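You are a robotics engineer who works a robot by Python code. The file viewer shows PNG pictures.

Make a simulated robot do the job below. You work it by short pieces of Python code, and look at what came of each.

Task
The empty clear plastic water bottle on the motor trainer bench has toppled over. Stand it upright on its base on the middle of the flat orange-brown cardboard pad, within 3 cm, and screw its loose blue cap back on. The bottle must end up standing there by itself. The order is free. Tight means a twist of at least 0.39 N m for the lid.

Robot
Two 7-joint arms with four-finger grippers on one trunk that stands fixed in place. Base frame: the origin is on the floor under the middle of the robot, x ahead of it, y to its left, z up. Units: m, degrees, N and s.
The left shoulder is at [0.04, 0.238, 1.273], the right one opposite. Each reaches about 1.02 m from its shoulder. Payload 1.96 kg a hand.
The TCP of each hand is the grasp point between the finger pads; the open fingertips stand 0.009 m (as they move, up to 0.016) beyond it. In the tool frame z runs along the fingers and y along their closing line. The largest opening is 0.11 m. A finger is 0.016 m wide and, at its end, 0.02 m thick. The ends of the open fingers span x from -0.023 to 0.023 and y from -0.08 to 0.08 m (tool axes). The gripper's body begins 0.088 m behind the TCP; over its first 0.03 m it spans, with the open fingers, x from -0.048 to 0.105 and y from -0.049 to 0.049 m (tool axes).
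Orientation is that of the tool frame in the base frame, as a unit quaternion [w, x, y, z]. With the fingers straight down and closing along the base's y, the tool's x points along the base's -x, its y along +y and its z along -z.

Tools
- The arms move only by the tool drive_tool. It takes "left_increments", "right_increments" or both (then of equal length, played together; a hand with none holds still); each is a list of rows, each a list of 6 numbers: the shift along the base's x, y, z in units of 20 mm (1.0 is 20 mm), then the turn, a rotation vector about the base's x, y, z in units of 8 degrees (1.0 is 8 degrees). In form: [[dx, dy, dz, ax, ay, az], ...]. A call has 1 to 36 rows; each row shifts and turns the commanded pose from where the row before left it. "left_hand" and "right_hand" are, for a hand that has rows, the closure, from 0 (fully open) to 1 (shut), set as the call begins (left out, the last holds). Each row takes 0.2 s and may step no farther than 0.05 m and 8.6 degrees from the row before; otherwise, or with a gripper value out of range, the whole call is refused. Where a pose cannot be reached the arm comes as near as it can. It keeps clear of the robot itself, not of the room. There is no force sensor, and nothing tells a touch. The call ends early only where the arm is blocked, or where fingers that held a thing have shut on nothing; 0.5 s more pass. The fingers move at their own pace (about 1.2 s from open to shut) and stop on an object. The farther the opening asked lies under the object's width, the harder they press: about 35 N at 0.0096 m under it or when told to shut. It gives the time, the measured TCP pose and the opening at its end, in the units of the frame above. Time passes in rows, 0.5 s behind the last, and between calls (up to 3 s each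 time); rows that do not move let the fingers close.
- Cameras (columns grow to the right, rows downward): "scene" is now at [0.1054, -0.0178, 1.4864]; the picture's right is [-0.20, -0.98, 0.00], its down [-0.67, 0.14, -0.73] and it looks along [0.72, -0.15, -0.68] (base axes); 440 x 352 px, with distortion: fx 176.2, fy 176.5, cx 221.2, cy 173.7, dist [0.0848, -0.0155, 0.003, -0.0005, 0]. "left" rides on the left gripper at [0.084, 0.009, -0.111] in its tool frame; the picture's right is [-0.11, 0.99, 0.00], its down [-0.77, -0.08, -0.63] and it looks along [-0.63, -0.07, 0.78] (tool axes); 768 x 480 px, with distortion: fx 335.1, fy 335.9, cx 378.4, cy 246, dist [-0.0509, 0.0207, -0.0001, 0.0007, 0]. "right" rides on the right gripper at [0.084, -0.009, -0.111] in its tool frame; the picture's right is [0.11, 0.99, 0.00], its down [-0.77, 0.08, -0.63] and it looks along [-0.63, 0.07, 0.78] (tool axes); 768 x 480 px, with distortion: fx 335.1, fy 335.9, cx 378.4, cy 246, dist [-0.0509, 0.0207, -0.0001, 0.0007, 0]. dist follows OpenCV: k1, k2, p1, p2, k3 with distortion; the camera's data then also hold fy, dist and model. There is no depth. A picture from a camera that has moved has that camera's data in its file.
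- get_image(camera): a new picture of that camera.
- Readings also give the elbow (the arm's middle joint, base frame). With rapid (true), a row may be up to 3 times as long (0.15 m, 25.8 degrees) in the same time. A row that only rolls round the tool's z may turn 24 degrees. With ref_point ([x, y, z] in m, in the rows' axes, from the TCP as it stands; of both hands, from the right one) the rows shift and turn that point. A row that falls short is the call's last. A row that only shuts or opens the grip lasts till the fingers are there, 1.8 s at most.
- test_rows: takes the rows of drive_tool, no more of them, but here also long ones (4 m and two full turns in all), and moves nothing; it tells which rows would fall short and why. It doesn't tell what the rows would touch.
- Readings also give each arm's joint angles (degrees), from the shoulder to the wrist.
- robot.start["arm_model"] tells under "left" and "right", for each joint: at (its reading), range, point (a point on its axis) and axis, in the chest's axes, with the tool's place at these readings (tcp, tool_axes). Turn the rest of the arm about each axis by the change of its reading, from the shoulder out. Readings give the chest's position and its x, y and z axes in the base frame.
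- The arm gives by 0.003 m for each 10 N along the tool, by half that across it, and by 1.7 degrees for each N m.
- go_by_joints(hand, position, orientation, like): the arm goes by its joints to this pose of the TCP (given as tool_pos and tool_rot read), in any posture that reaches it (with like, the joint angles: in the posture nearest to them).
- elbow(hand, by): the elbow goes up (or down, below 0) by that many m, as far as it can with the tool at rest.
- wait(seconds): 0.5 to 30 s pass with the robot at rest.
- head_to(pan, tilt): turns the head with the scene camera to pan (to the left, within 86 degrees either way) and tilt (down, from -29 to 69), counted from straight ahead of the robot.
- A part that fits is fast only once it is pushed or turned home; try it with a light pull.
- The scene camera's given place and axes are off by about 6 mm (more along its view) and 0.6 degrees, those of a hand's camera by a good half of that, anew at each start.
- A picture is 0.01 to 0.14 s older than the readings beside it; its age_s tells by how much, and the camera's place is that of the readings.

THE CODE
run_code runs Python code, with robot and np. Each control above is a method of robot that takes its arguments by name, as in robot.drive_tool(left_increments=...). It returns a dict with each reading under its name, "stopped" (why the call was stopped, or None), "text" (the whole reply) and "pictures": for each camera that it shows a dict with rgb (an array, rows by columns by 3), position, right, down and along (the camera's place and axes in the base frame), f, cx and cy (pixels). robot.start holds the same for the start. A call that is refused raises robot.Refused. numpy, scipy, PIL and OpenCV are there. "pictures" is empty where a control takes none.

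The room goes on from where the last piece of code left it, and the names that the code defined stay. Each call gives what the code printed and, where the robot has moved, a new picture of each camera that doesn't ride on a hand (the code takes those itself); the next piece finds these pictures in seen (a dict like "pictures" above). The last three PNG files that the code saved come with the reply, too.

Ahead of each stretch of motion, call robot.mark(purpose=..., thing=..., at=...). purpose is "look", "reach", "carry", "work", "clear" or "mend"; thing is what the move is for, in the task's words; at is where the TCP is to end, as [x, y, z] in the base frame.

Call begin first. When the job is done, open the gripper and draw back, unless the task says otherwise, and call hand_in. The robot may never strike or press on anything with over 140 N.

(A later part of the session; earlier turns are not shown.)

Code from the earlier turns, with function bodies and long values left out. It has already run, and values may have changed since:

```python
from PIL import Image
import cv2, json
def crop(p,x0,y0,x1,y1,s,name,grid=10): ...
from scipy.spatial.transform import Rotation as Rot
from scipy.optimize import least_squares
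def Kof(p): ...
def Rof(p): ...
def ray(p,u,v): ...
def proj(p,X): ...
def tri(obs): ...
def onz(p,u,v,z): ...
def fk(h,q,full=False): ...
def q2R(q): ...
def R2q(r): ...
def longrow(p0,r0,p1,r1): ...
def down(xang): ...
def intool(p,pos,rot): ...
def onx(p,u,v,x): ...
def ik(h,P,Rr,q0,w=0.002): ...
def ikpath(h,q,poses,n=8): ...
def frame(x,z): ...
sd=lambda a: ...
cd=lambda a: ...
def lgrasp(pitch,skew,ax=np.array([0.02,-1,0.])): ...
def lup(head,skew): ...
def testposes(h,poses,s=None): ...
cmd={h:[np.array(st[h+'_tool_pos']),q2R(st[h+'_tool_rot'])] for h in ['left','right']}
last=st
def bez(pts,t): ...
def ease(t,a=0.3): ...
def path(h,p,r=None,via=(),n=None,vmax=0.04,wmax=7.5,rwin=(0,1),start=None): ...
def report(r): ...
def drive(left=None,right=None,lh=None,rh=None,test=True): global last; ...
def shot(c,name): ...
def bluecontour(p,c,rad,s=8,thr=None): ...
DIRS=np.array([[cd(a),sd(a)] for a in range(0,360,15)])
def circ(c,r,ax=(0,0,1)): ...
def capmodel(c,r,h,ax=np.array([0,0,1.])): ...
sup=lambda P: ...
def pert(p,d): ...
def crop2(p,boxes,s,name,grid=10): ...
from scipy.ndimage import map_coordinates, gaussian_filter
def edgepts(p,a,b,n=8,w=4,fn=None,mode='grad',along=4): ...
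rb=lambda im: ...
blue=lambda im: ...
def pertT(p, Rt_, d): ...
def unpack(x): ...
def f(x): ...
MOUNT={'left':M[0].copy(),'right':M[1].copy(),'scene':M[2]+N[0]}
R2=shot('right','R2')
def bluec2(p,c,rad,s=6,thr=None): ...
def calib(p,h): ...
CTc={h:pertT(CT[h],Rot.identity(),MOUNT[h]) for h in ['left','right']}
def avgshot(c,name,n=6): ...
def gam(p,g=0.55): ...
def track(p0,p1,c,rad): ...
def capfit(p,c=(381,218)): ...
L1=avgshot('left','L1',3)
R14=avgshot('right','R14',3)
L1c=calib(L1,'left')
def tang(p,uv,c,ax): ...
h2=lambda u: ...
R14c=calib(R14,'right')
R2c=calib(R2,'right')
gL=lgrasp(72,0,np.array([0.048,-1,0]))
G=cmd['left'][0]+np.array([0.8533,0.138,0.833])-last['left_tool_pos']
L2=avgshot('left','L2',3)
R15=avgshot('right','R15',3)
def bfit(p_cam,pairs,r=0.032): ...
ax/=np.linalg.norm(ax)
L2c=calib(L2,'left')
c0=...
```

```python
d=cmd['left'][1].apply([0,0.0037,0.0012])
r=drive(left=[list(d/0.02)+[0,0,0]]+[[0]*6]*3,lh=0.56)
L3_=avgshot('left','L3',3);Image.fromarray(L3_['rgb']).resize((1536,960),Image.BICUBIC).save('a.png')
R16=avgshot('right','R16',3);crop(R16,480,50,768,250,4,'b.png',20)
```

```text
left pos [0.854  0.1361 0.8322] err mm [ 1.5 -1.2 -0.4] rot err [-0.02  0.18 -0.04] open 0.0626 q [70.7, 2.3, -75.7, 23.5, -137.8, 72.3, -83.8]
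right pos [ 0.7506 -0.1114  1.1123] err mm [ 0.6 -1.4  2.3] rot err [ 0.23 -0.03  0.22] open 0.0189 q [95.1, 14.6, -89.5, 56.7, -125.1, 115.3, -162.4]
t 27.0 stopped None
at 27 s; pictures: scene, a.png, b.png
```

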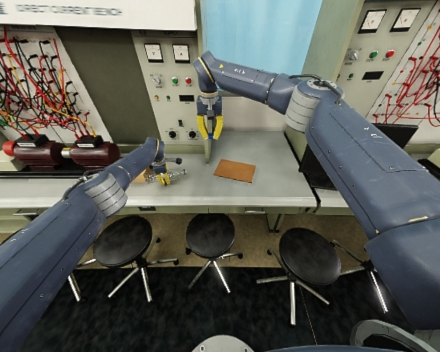

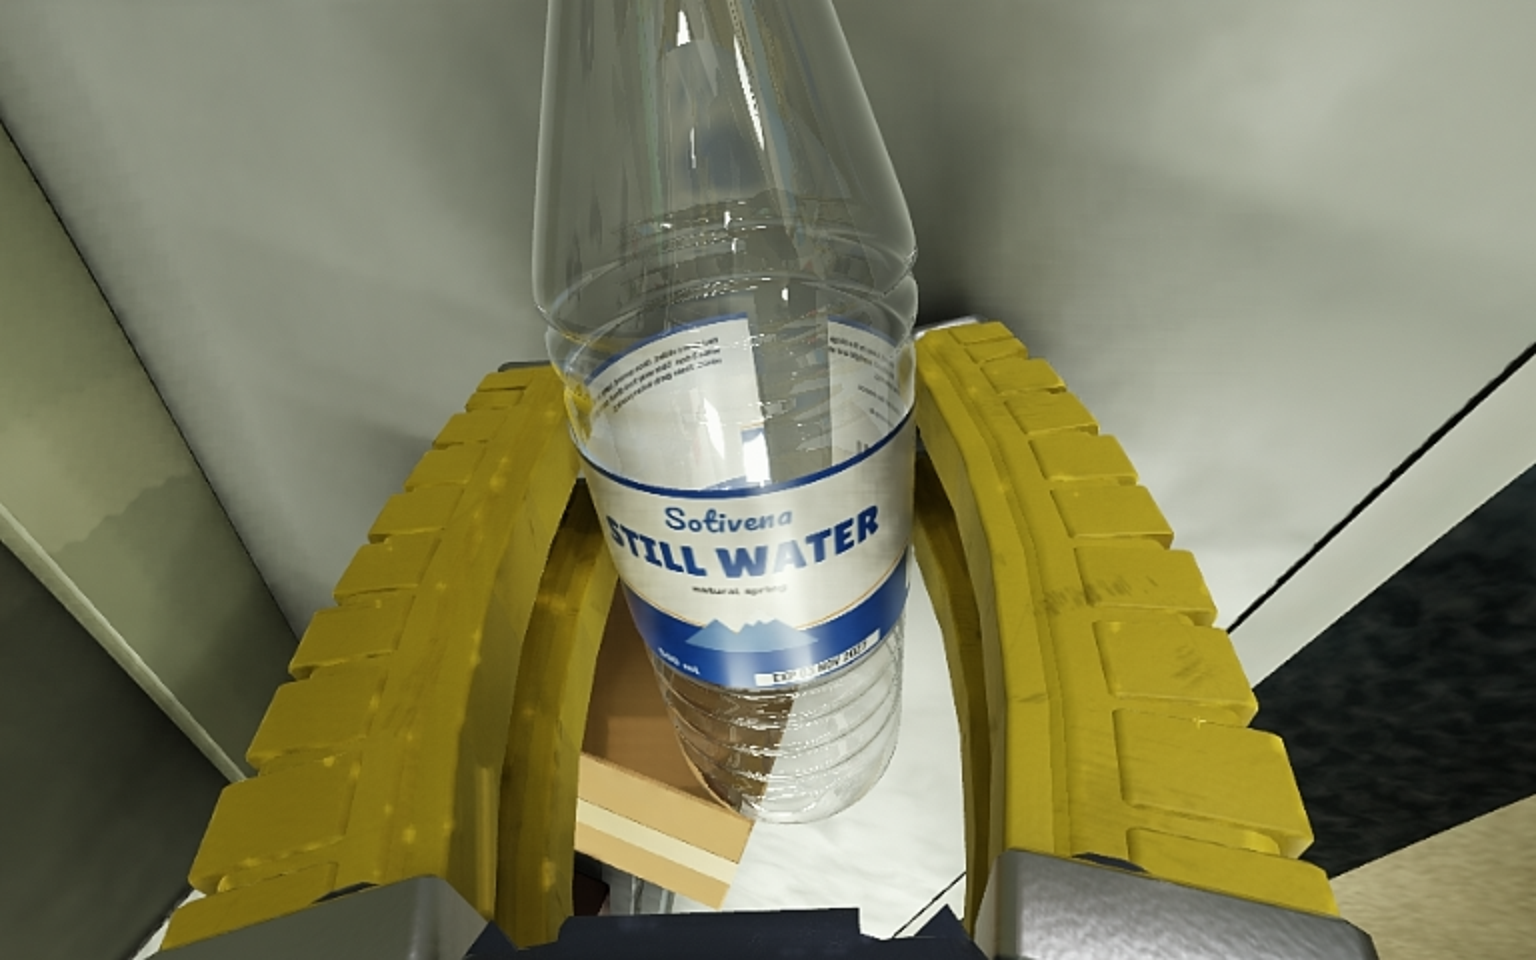

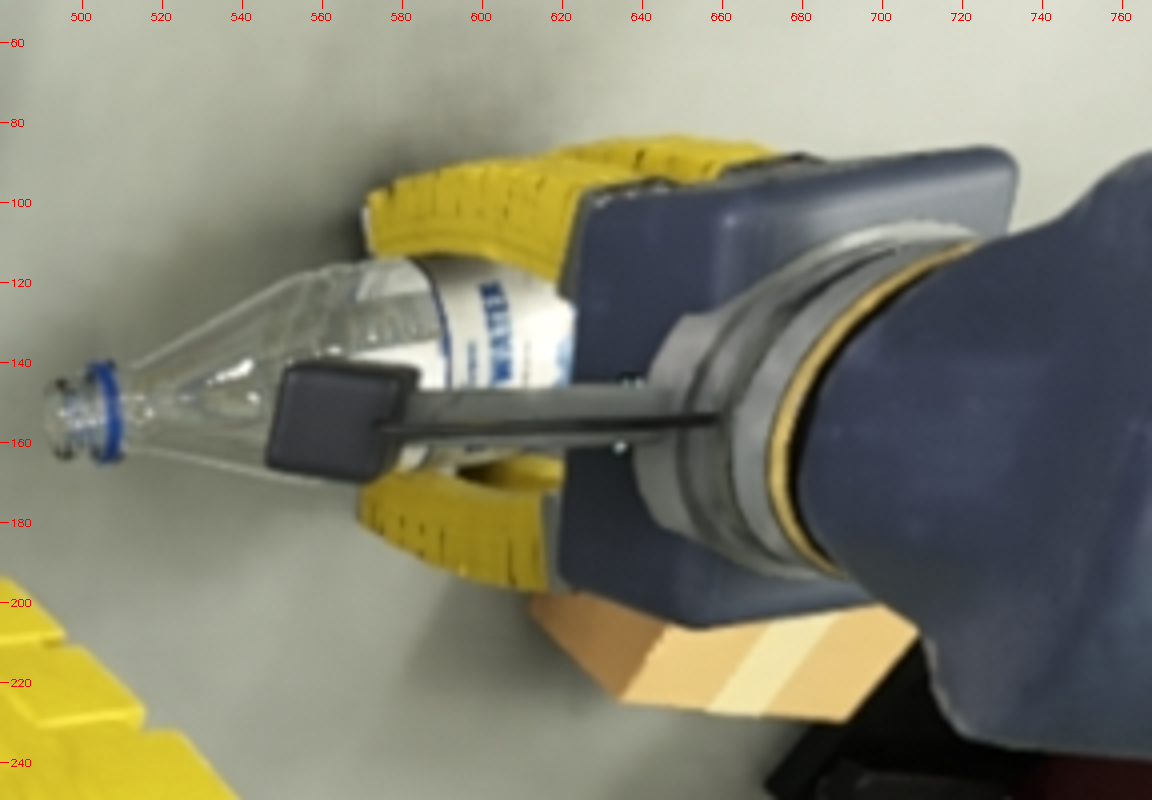

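```python
def bottlepts(p,r):
    x=r.apply([1,0,0]);return np.vstack([circ(p-0.095*x,0.032,x),circ(p+0.05*x,0.032,x),circ(p+0.12*x,0.016,x)])
def play(h,rows):
    p,r=cmd[h];out=[]
    for row in rows:
        p=p+np.array(row[:3])*0.02;r=Rot.from_rotvec(np.radians(np.array(row[3:])*8))*r;out.append((p,r))
    return out
p1=cmd['left'][0]+[-0.014,-0.012,0.045]
rows1=path('left',p1,via=[cmd['left'][0]+[-0.005,-0.006,0.02]],vmax=0.015)
for head in [-35,-45,-55,-65]:
    rows2=path('left',[0.765,-0.06,0.90],lup(head,0),via=[[0.82,0.10,0.95],[0.77,-0.05,0.96]],rwin=(0,0.88),start=(p1,cmd['left'][1]))
    ps=play('left',rows1+rows2)
    print(head,len(rows2),np.round([bottlepts(*x)[:,2].min() for x in ps],3))
    print(robot.test_rows(left_increments=rows1+rows2)['text'])
    q=np.array(last['left_joint angles'])
    for i,(p,r_) in enumerate(ps):
        q,e=ik('left',p,r_,q)
        if i%6==0 or i==len(ps)-1: print(q.round(0),round(e,2),fk('left',q,True)[2][3].round(2))
```

```text
-35 21 [0.804 0.815 0.828 0.841 0.846 0.846 0.846 0.847 0.847 0.847 0.847 0.848 0.847 0.846 0.844 0.842 0.839 0.837 0.833 0.829 0.824 0.818 0.813 0.809
 0.806 0.805]
every row is in reach
[  71.    3.  -76.   26. -139.   73.  -82.] 0.0 [0.46 0.23 1.13]
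[  72.   11.  -78.   45. -141.   80.  -73.] 0.0 [0.46 0.29 1.15]
[  59.   21.  -58.   72. -143.   63.  -46.] 0.0 [0.41 0.37 1.07]
[  34.    9.  -35.   80. -150.   28.  -25.] 0.0 [0.31 0.29 0.92]
[  30.    4.  -37.   72. -141.    6.  -22.] 0.0 [0.28 0.25 0.9 ]
[  30.    4.  -37.   72. -140.    5.  -22.] 0.0 [0.28 0.25 0.9 ]
-45 21 [0.804 0.815 0.828 0.841 0.846 0.846 0.846 0.847 0.847 0.847 0.847 0.847 0.847 0.846 0.844 0.842 0.839 0.837 0.833 0.829 0.824 0.818 0.813 0.809
 0.806 0.805]
every row is in reach
[  71.    3.  -76.   26. -139.   73.  -82.] 0.0 [0.46 0.23 1.13]
[  72.   11.  -78.   44. -141.   80.  -74.] 0.0 [0.46 0.29 1.15]
[  60.   20.  -58.   69. -136.   64.  -54.] 0.0 [0.41 0.37 1.08]
[  37.   12.  -38.   76. -123.   30.  -48.] 0.0 [0.33 0.31 0.94]
[ 30.   2. -29.  68. -92.  23. -83.] 0.0 [0.29 0.24 0.91]
[ 30.   2. -29.  68. -91.  23. -84.] 0.0 [0.29 0.24 0.91]
-55 20 [0.804 0.815 0.828 0.841 0.846 0.846 0.846 0.847 0.847 0.847 0.847 0.847 0.846 0.845 0.843 0.841 0.838 0.834 0.83  0.825 0.819 0.814 0.809 0.806
 0.805]
every row is in reach
[  71.    3.  -76.   26. -139.   73.  -82.] 0.0 [0.46 0.23 1.13]
[  72.   11.  -77.   44. -141.   80.  -74.] 0.0 [0.46 0.29 1.15]
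[  59.   20.  -56.   66. -129.   64.  -61.] 0.0 [0.42 0.36 1.07]
[  38.    9.  -32.   69. -103.   40.  -76.] 0.0 [0.33 0.29 0.94]
[ 33.   1. -23.  61. -90.  41. -97.] 0.0 [0.31 0.23 0.92]
-65 20 [0.804 0.815 0.828 0.841 0.846 0.846 0.846 0.847 0.847 0.847 0.847 0.847 0.846 0.845 0.843 0.841 0.838 0.834 0.83  0.825 0.819 0.814 0.809 0.806
 0.805]
every row is in reach
[  71.    3.  -76.   26. -139.   73.  -82.] 0.0 [0.46 0.23 1.13]
[  72.   10.  -77.   44. -140.   80.  -75.] 0.0 [0.46 0.29 1.15]
[  61.   19.  -56.   62. -124.   67.  -70.] 0.0 [0.42 0.35 1.08]
[ 42.   8. -30.  60. -96.  53. -92.] 0.0 [0.35 0.28 0.96]
[  39.    2.  -24.   52.  -87.   56. -108.] 0.0 [0.34 0.24 0.95]
at 27 s; pictures: scene
```

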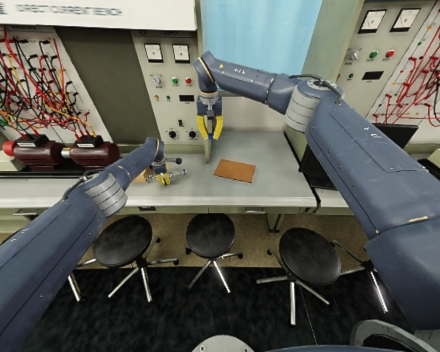

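```python
robot.mark(purpose='carry',thing='water bottle',at=[0.765,-0.06,0.896])
r=drive(left=rows1)
L4=shot('left','L4');L4['read']=dict(last)
sh=track(L3_,L4,(370,277),(40,25))-[370,277];print('label shift',sh)
if abs(last['left_opening']-0.0626)<0.002 and np.abs(sh).max()<4:
    rows2=path('left',[0.765,-0.06,0.901],lup(-58,0),via=[[0.82,0.10,0.95],[0.77,-0.05,0.96]],rwin=(0,0.88))
    r=drive(left=rows2)
L5=avgshot('left','L5',3);Image.fromarray(L5['rgb']).resize((1536,960),Image.BICUBIC).save('a.png')
R17=avgshot('right','R17',3);Image.fromarray(R17['rgb']).resize((1536,960),Image.BICUBIC).save('b.png')
S2=avgshot('scene','S2',3);crop(S2,130,90,270,210,8,'c.png')
```

```text
left pos [0.8373 0.1258 0.8778] err mm [-1.2  0.5  0.2] rot err [-0.02  0.18 -0.04] open 0.0626 q [72.9, 9.3, -79.5, 42.2, -140.9, 80.6, -75.1]
right pos [ 0.7506 -0.1114  1.1122] err mm [ 0.6 -1.4  2.2] rot err [ 0.23 -0.03  0.22] open 0.0189 q [95.1, 14.6, -89.5, 56.7, -125.1, 115.3, -162.4]
t 28.5 stopped None
label shift [-0.3456 -0.0792]
left pos [ 0.7657 -0.061   0.902 ] err mm [ 0.7 -1.   1. ] rot err [ 0.17 -0.19  0.05] open 0.0626 q [34.8, 1.9, -24.3, 59.4, -88.0, 44.5, -99.9]
right pos [ 0.7505 -0.1115  1.1123] err mm [ 0.5 -1.5  2.3] rot err [ 0.23 -0.03  0.22] open 0.0189 q [95.1, 14.6, -89.5, 56.7, -125.1, 115.3, -162.4]
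t 32.7 stopped None
at 33 s; pictures: scene, a.png, b.png, c.png
```

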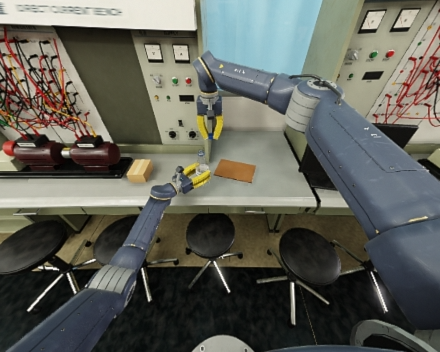

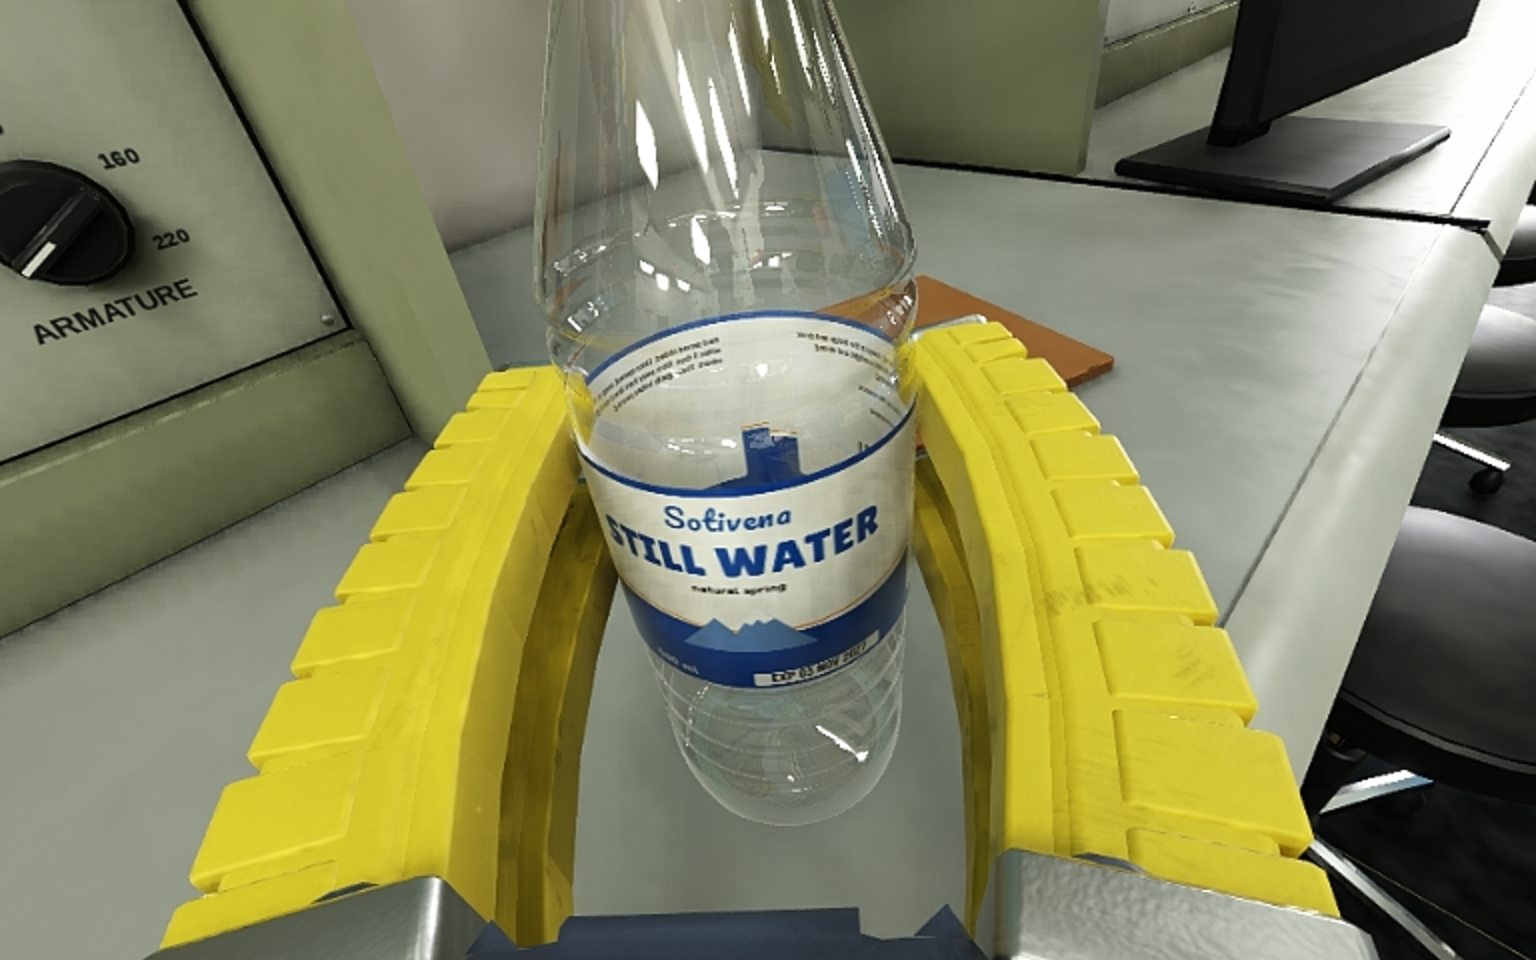

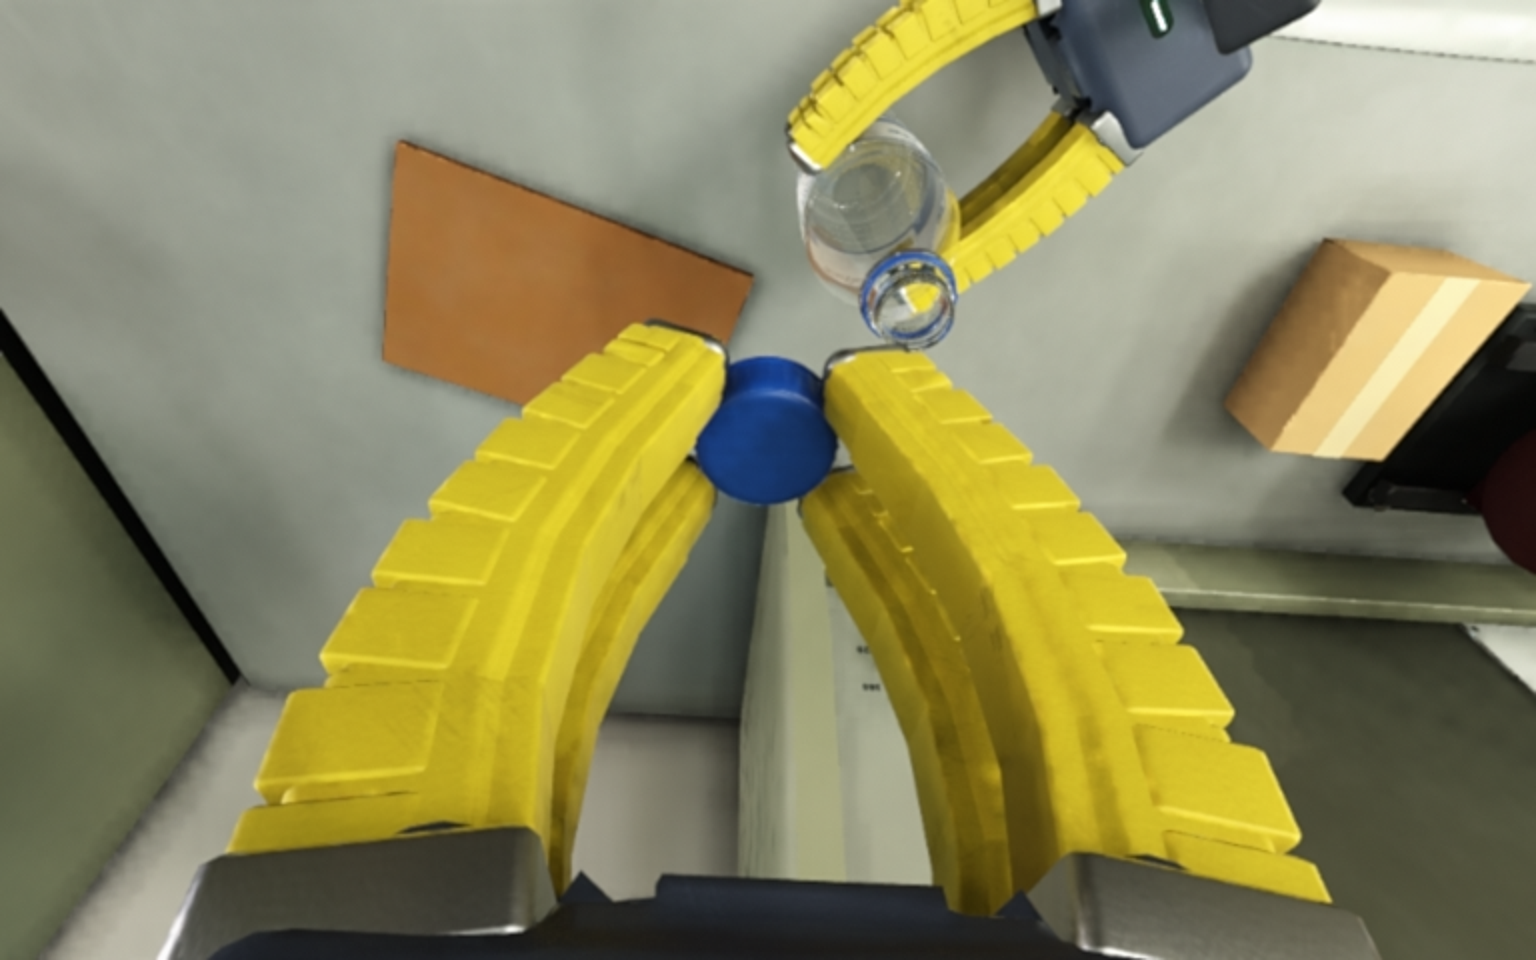

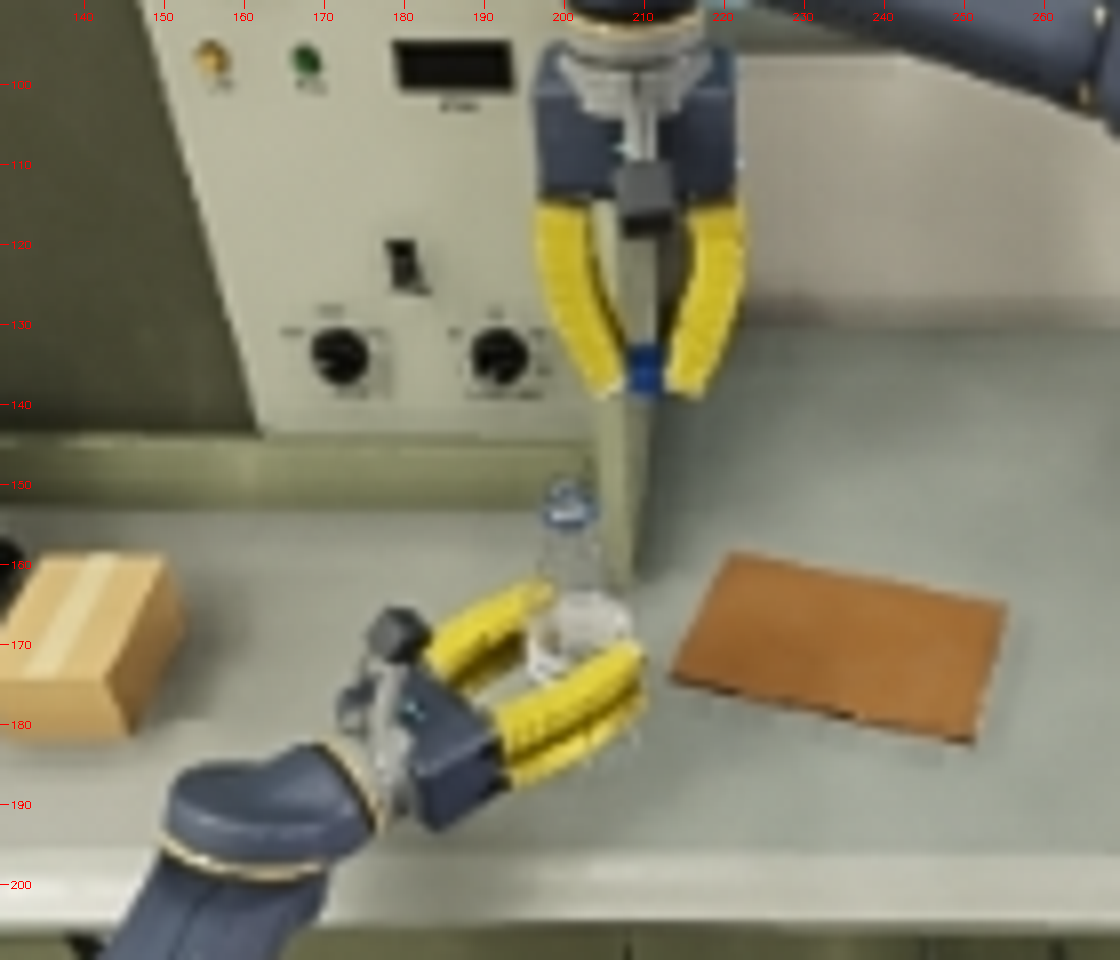

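```python
def overlay(p,pc,box,s,curves,name,grid=10):
    crop(p,*box,s,name,grid);a=np.array(Image.open(name))
    for C,col in curves:
        for u in proj(pc,C): cv2.circle(a,tuple(((u-box[:2]+.5)*s).astype(int)),1,col,-1)
    Image.fromarray(a).save(name)
R17c=calib(R17,'right')
def ringpts(p,c,rad,thr=35,s=4):
    x0,y0=int(c[0]-rad),int(c[1]-rad);a=cv2.resize(p['rgb'][y0:y0+2*rad,x0:x0+2*rad].astype(np.float32),None,fx=s,fy=s,interpolation=cv2.INTER_CUBIC)
    yy,xx=np.nonzero(a[...,2]-a[...,0]>thr);return (np.c_[xx,yy]+.5)/s-.5+[x0,y0]
rp=ringpts(R17,(454,148),29,25)
ringm=lambda c,r=0.0153:np.vstack([circ(np.array(c)+[0,0,.0019],r),circ(np.array(c)-[0,0,.0019],r)])
use=DIRS[:,1]<0.3
s=least_squares(lambda x:(sup(proj(R17c,ringm(x)))-sup(rp))[use],[0.765,-0.06,1.007],x_scale=0.001);print(s.x,s.fun.round(1))
s=least_squares(lambda x:(sup(proj(R17c,ringm([x[0],x[1],1.007],x[2])))-sup(rp))[use],[0.765,-0.06,0.015],x_scale=0.001);print(s.x,s.fun.round(1))
c=np.array([*s.x[:2],1.007])
overlay(R17,R17c,(420,112,490,182),14,[(ringm(c),(255,0,0)),(circ(c+[0,0,0.0134],0.0123),(0,255,0))],'a.png')
overlay(L5,CTc['left'],(260,130,480,430),4,[(circ([x,0,-0.001],rr,(1,0,0)),(255,0,0)) for x,rr in [(0.019,0.0323),(-0.031,0.0323),(-0.085,0.0315),(-0.092,0.026)]],'b.png')
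S2c=pertT(S2,Rot.identity(),MOUNT['scene'])
print(proj(S2c,c),tri([(S2c,200.5,153.2),(R17c,*proj(R17c,c)[0])]))
```

```text
[ 0.7619 -0.0641  1.0145] [ 0.2 -0.4 -0.4  0.5  0.1 -0.  -0.1 -0.2  0.1  0.1 -0.  -0.3  0.1 -0.1  0.5]
[ 0.7653 -0.0627  0.0159] [ 0.1 -0.4 -0.4  0.5  0.1 -0.  -0.1 -0.2  0.1  0.1 -0.  -0.3  0.1 -0.1  0.5]
[[200.514  153.0564]] (array([ 0.7658, -0.0626,  1.0059]), [array([-0., -0.]), array([-0.1, -0. ])])
at 33 s; pictures: a.png, b.png
```

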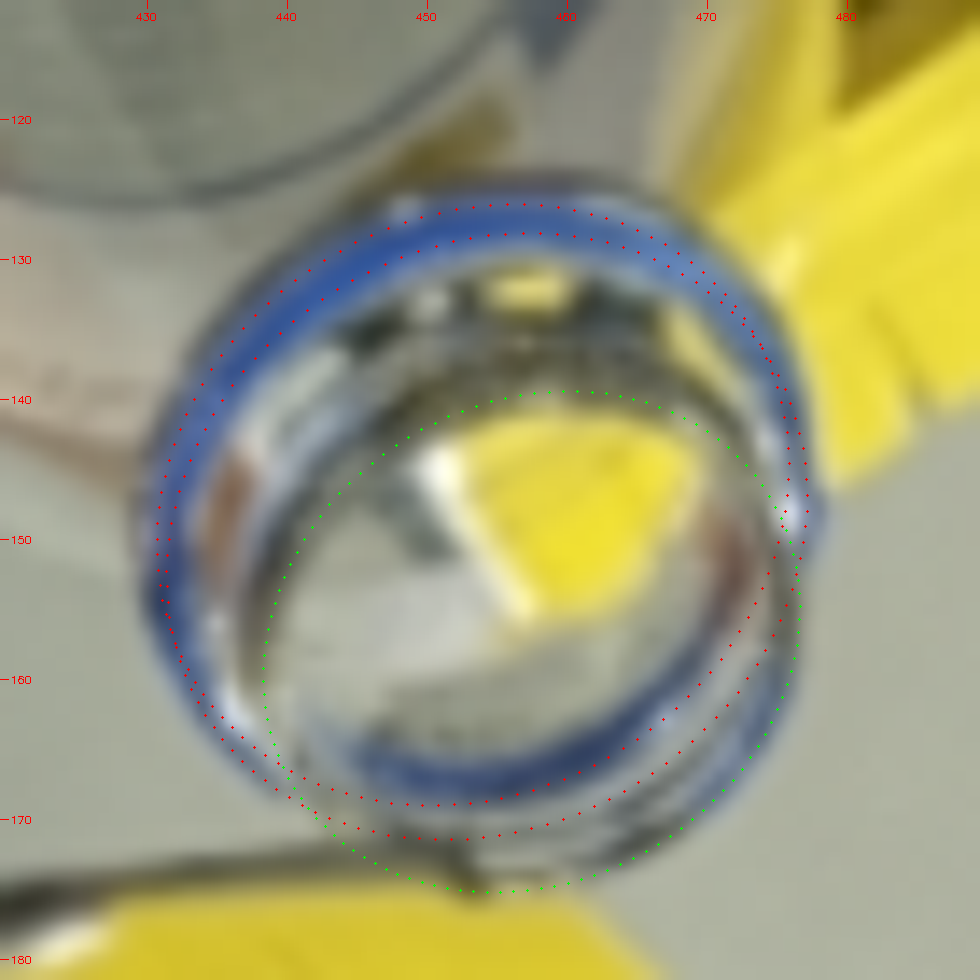

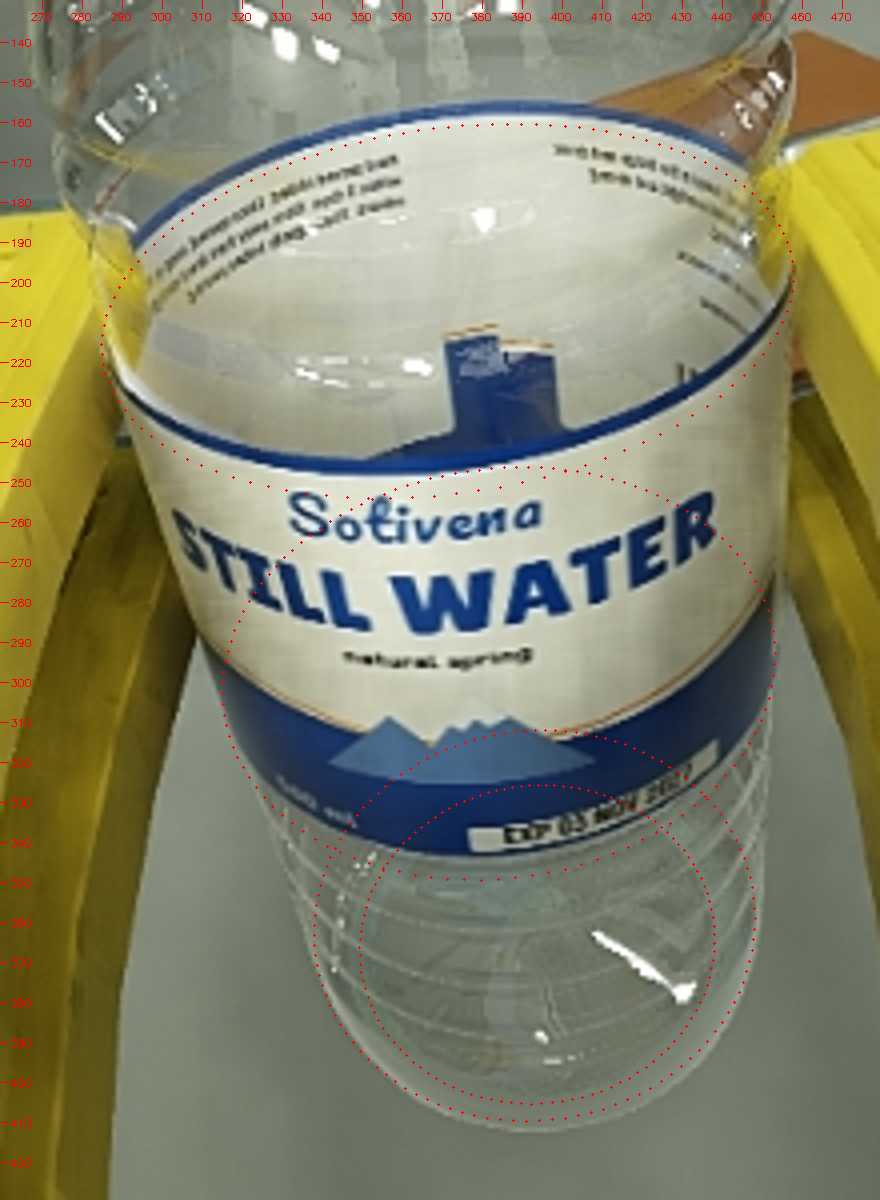

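```python
CAP=np.array([0.0016,0.0004,0.0175])
rR=down(162)
errR=np.array(last['right_tool_pos'])-cmd['right'][0]
T=np.array([0.7653,-0.0627,1.0134+0.018])-rR.apply(CAP)
robot.mark(purpose='carry',thing='blue cap',at=(T-[0,0,0.024]).round(4).tolist())
rr_=path('right',T-errR*0.6,rR,via=[T+[0,0,0.045]],vmax=0.018);n=len(rr_)
rl=path('left',cmd['left'][0]+[0,0,-0.007],n=4);rl+=[[0]*6]*(n-4)
r=drive(left=rl,right=rr_);print(r['text'])
R18=avgshot('right','R18',4);R18c=calib(R18,'right')
c=np.array([0.7653,-0.0627,1.0])
overlay(R18,R18c,(320,110,450,260),7,[(ringm(c),(255,0,0)),(circ(c+[0,0,0.0134],0.0123),(0,255,0))],'a.png')
Image.fromarray(R18['rgb']).save('b.png')
S3=avgshot('scene','S3',4);crop(S3,170,120,230,190,14,'c.png')
L6=avgshot('left','L6',2);print(track(L5,L6,(370,277),(40,25)))
```

```text
left pos [ 0.7649 -0.0595  0.8952] err mm [-0.1  0.5  1.2] rot err [ 0.17 -0.19  0.05] open 0.0626 q [34.6, 1.8, -24.0, 58.6, -87.4, 45.0, -101.4]
right pos [ 0.7678 -0.0621  1.0498] err mm [1.4 0.6 2.3] rot err [-0.02 -0.11  0.05] open 0.0189 q [90.2, 7.0, -89.7, 47.2, -125.6, 110.0, -157.3]
t 34.5 stopped None
t: 34.5
left_tool_pos: [0.7649, -0.0595, 0.8952]
left_tool_rot: [0.341, 0.618, -0.344, 0.619]
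left_opening: 0.0626
left_joint angles: [34.6, 1.8, -24.0, 58.6, -87.4, 45.0, -101.4]
left_elbow: [0.32, 0.238, 0.9263]
right_tool_pos: [0.7678, -0.0621, 1.0498]
right_tool_rot: [0.001, 0.156, 0.988, 0.0]
right_opening: 0.0189
right_joint angles: [90.2, 7.0, -89.7, 47.2, -125.6, 110.0, -157.3]
right_elbow: [0.4851, -0.26, 1.277]
left joints allow a turn about the tool's z of: [70.0, -350.0]
right joints allow a turn about the tool's z of: [340.0, -10.0]
chest position: [-0.0005, -0.0006, 1.2742]
chest axes: [[1.0, 0.0, 0.0], [0.0, 1.0, 0.0001], [0.0, -0.0001, 1.0]]
head pan, tilt: [-11.8, 42.9]
[369.9905 276.968 ]
at 34 s; pictures: scene, a.png, b.png, c.png
```

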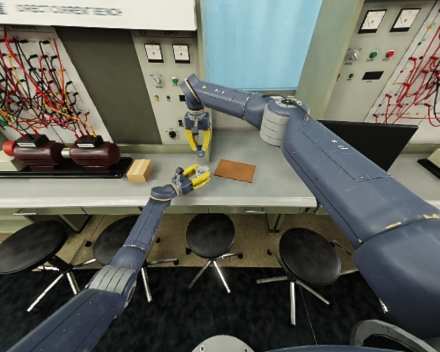

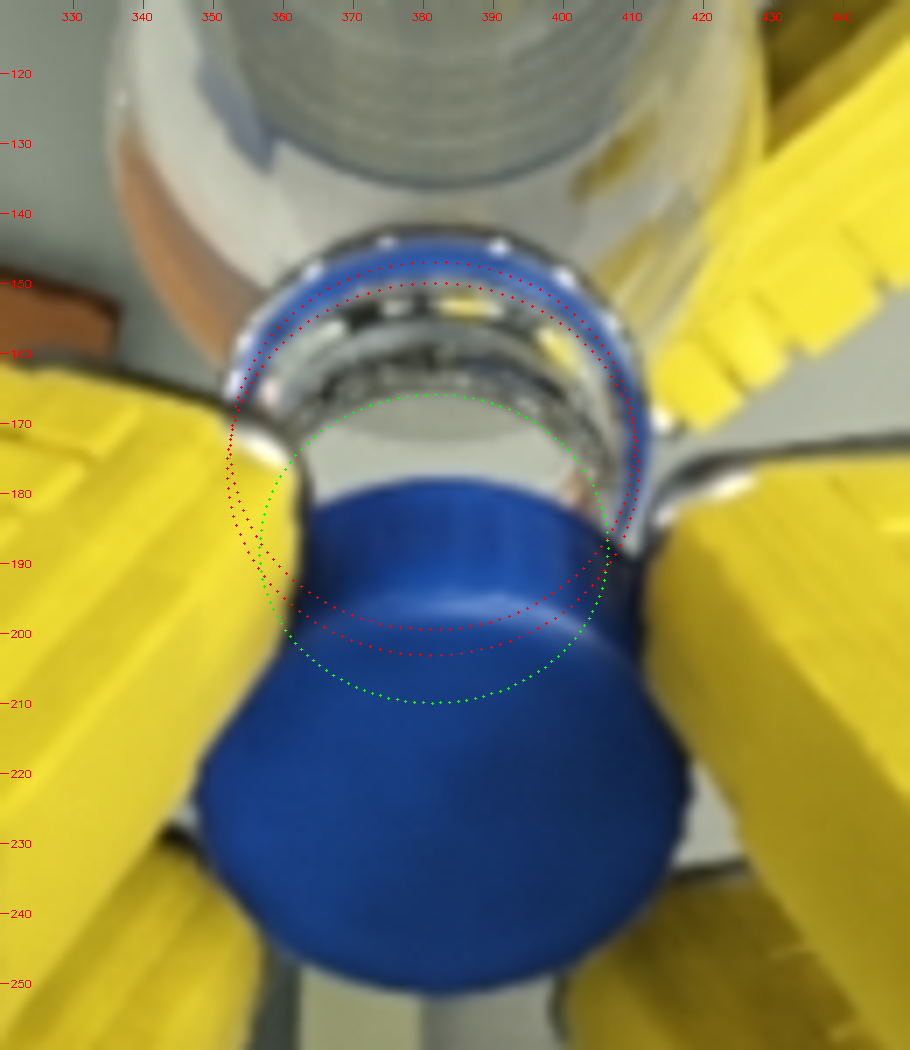

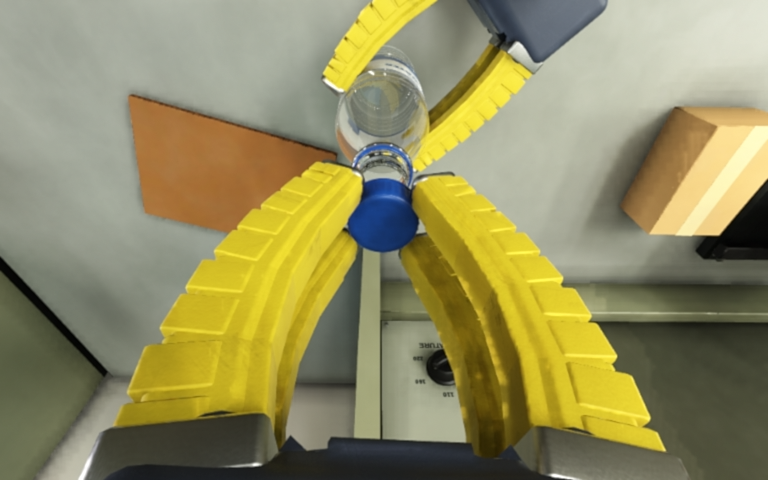

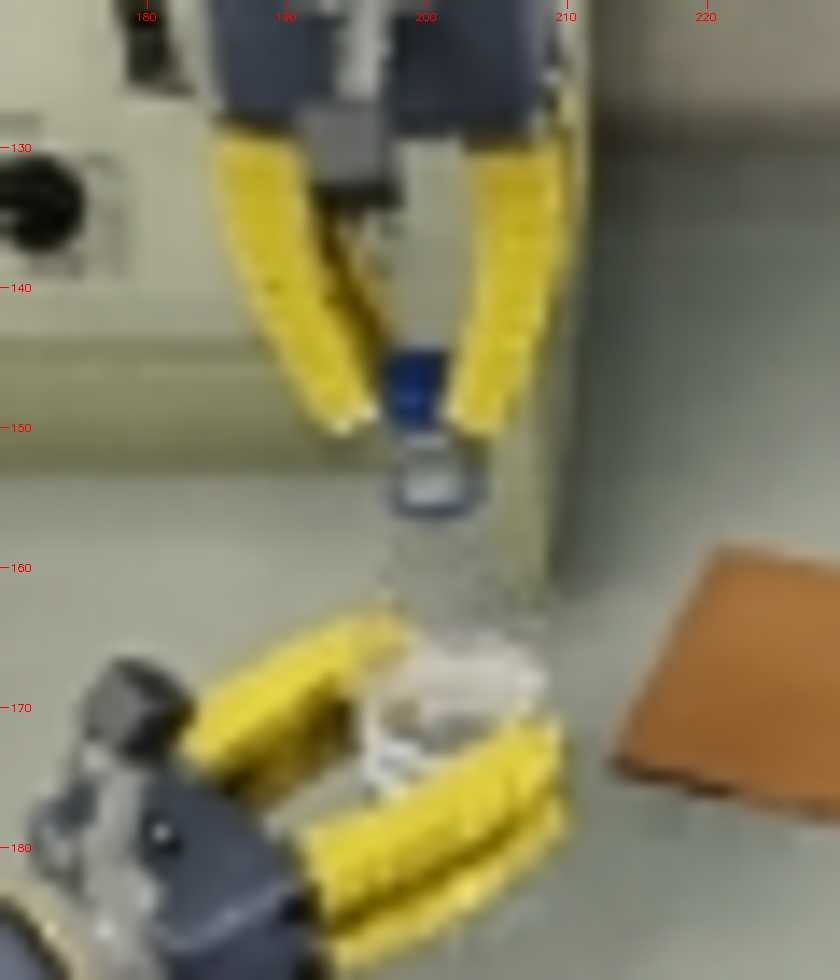

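```python
def ringmid(p,c,r0,angs):
    im=p['rgb'].astype(float);b=im[...,2]-im[...,0];out=[]
    for a in angs:
        d=np.array([cd(a),sd(a)]);ss=np.arange(r0-8,r0+8,0.1)
        pr=map_coordinates(b,[c[1]+ss*d[1],c[0]+ss*d[0]],order=1);w=np.maximum(pr-0.5*pr.max(),0)
        out.append(c+d*(w@ss)/w.sum())
    return np.array(out)
def cdist(pc,U,c,r):
    C=proj(pc,circ(c,r)).astype(np.float32);return np.array([cv2.pointPolygonTest(C*100,(float(u[0]*100),float(u[1]*100)),True)/100 for u in U])
def rdist(pc,U,c,r): return np.array([np.linalg.norm(onz(pc,*u,c[2])[:2]-c[:2])-r for u in U])*1000
U17=ringmid(R17,np.array([454,149.]),22,range(150,350,8));U18=ringmid(R18,np.array([382,173.]),27,range(195,385,7))
s=least_squares(lambda x:rdist(R17c,U17,[x[0],x[1],1.008],x[2]),[0.765,-0.06,0.015],x_scale=0.001);print(s.x,s.fun.std())
for z in [0.998,1.001,1.004]:
    s=least_squares(lambda x:rdist(R18c,U18,[x[0],x[1],z],x[2]),[0.765,-0.06,0.015],x_scale=0.001);print(z,s.x,s.fun.std())
for z in [0.046,0.049,0.052]:
    s=least_squares(lambda x:rdist(CTc['right'],U18,[x[0],x[1],z],x[2]),[0,0,0.015],x_scale=0.001);print(z,s.x,s.fun.std())
overlay(R18,CTc['right'],(330,130,435,260),8,[(capmodel(CAP,0.0153,0.0125,np.array([0,0,-1.])),(255,0,0))],'a.png')
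print(track(R14,R18,(383,225),(25,30)))
```

```text
[ 0.765  -0.0628  0.015 ] 0.08190636573609149
0.998 [ 0.7654 -0.0625  0.0155] 0.09427179810965854
1.001 [ 0.7639 -0.0623  0.0152] 0.09252341619763846
1.004 [ 0.7624 -0.062   0.0149] 0.09077503428561355
0.046 [0.004  0.0001 0.015 ] 0.09032496269579036
0.049 [0.0024 0.0002 0.0153] 0.09205029041191903
0.052 [0.0009 0.0004 0.0156] 0.09377561812803648
[383.0242 224.694 ]
at 34 s; pictures: a.png
```

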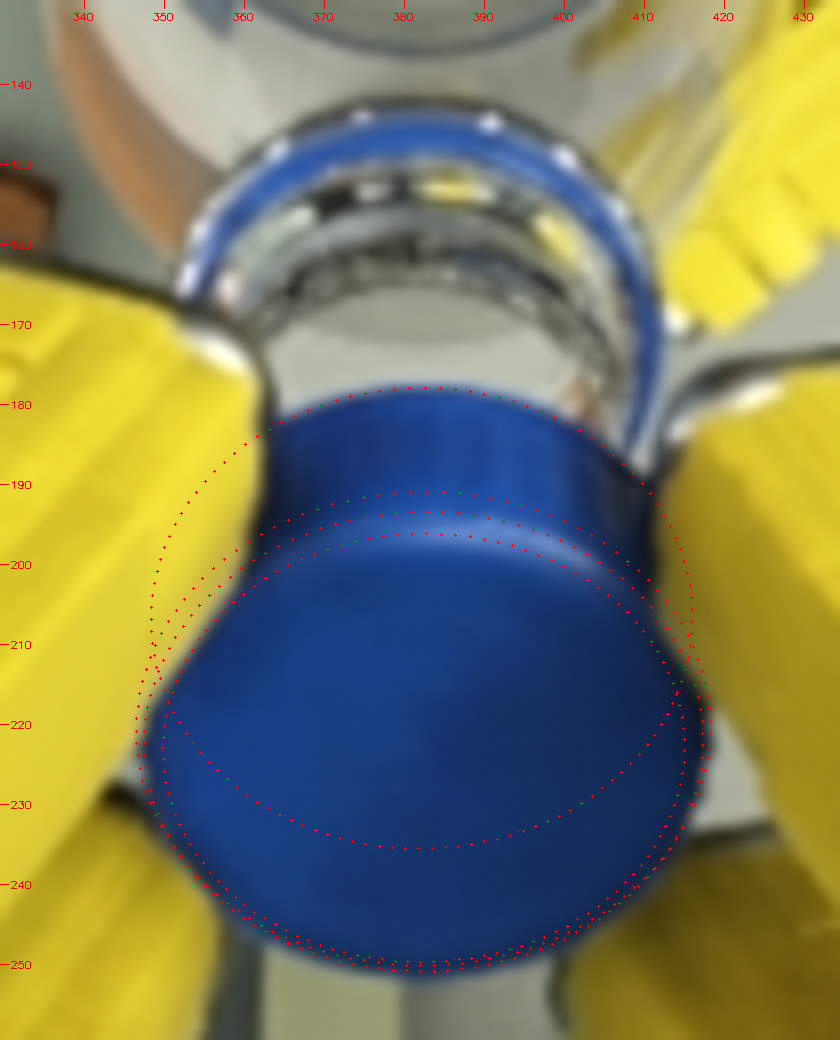

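```python
d=cmd['right'][1].apply([0.0013,-0.0002,0.0])
r=drive(right=path('right',cmd['right'][0]+d+[0,0,-0.0195],via=[cmd['right'][0]+d+[0,0,-0.006]],vmax=0.007))
R19=avgshot('right','R19',4)
crop(gam(R19,0.7),325,125,440,260,8,'a.png')
U19=ringmid(R19,np.array([382,191.]),30,range(235,320,6))
for z in [0.026,0.028,0.030]:
    s=least_squares(lambda x:rdist(CTc['right'],U19,[x[0],x[1],z],0.0151),[0,0],x_scale=0.001);print(z,s.x,s.fun.std())
print(track(R14,R19,(383,225),(25,30)))
L7=avgshot('left','L7',2);print(track(L5,L7,(370,277),(40,25)),track(L6,L7,(60,150),(40,25)),track(L6,L7,(640,75),(60,35)))
Image.fromarray(R19['rgb']).save('b.png')
```

```text
left pos [ 0.7649 -0.0595  0.8952] err mm [-0.1  0.5  1.2] rot err [ 0.24 -0.23 -0.02] open 0.0626 q [34.6, 1.8, -24.0, 58.6, -87.4, 45.0, -101.3]
right pos [ 0.7657 -0.0632  1.0302] err mm [ 0.6 -0.7  2.2] rot err [-0.    0.    0.05] open 0.0189 q [88.7, 7.2, -89.8, 47.5, -125.7, 108.3, -156.3]
t 35.8 stopped None
0.026 [0.0037 0.0009] 0.07170586263863822
0.028 [0.0028 0.001 ] 0.08183460531198954
0.03 [0.0019 0.0012] 0.0933455201715651
[383.0366 224.7352]
[369.9803 276.9864] [ 59.9418 150.0391] [640.0067  75.0959]
at 36 s; pictures: scene, a.png, b.png
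```

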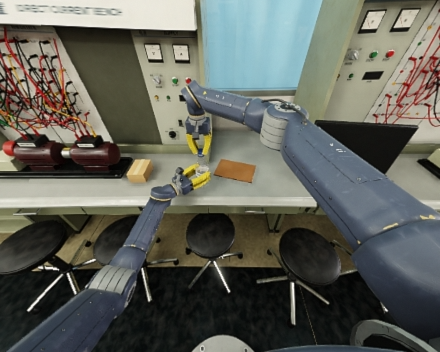

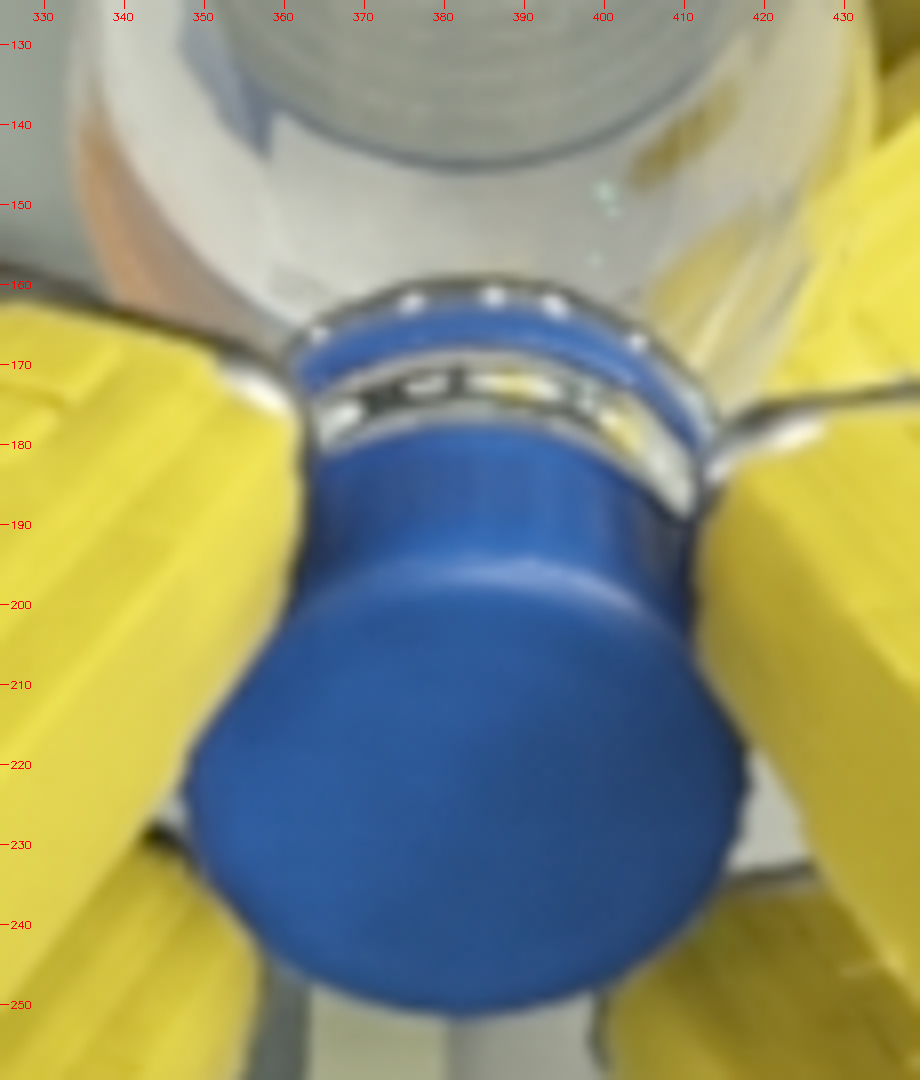

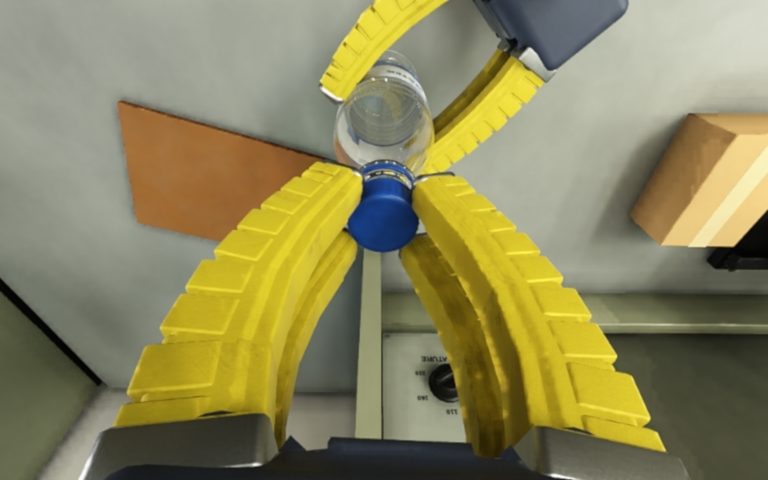

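```python
def status(tag,png='a.png'):
    Rn=avgshot('right','R'+tag,3);Ln=avgshot('left','L'+tag,2)
    try: print('cap in hand',track(R14,Rn,(383,225),(25,30))-[383,225])
    except Exception as e: print('cap track fail')
    try: print('label',track(L6,Ln,(370,277),(40,25))-[370,277],'bg',track(L6,Ln,(60,150),(40,25))-[60,150],track(L6,Ln,(640,75),(60,35))-[640,75],track(L6,Ln,(550,182),(12,10))-[550,182])
    except Exception as e: print('left track fail')
    crop(gam(Rn,0.7),325,125,440,260,8,png);return Rn,Ln
d=cmd['right'][1].apply([0.0006,0.0004,0.0])
r=drive(right=path('right',cmd['right'][0]+d+[0,0,-0.0065],via=[cmd['right'][0]+d+[0,0,-0.002]],vmax=0.003))
R20,L20=status('20')
```

```text
left pos [ 0.764  -0.0603  0.8945] err mm [-1.  -0.3  0.5] rot err [ 0.17 -0.19  0.05] open 0.0626 q [34.6, 1.8, -24.0, 58.6, -87.4, 45.0, -101.6]
right pos [ 0.7654 -0.062   1.0245] err mm [ 0.7 -0.1  3. ] rot err [ 0.11 -0.02  0.05] open 0.0189 q [87.6, 7.3, -87.8, 47.9, -128.1, 109.1, -156.5]
t 36.9 stopped None
cap in hand [-0.113  -0.1493]
label [0.1039 0.2157] bg [-0.3211 -0.06  ] [ 0.226  -0.9659] [ 0.0739 -0.7883]
at 37 s; pictures: scene, a.png
```

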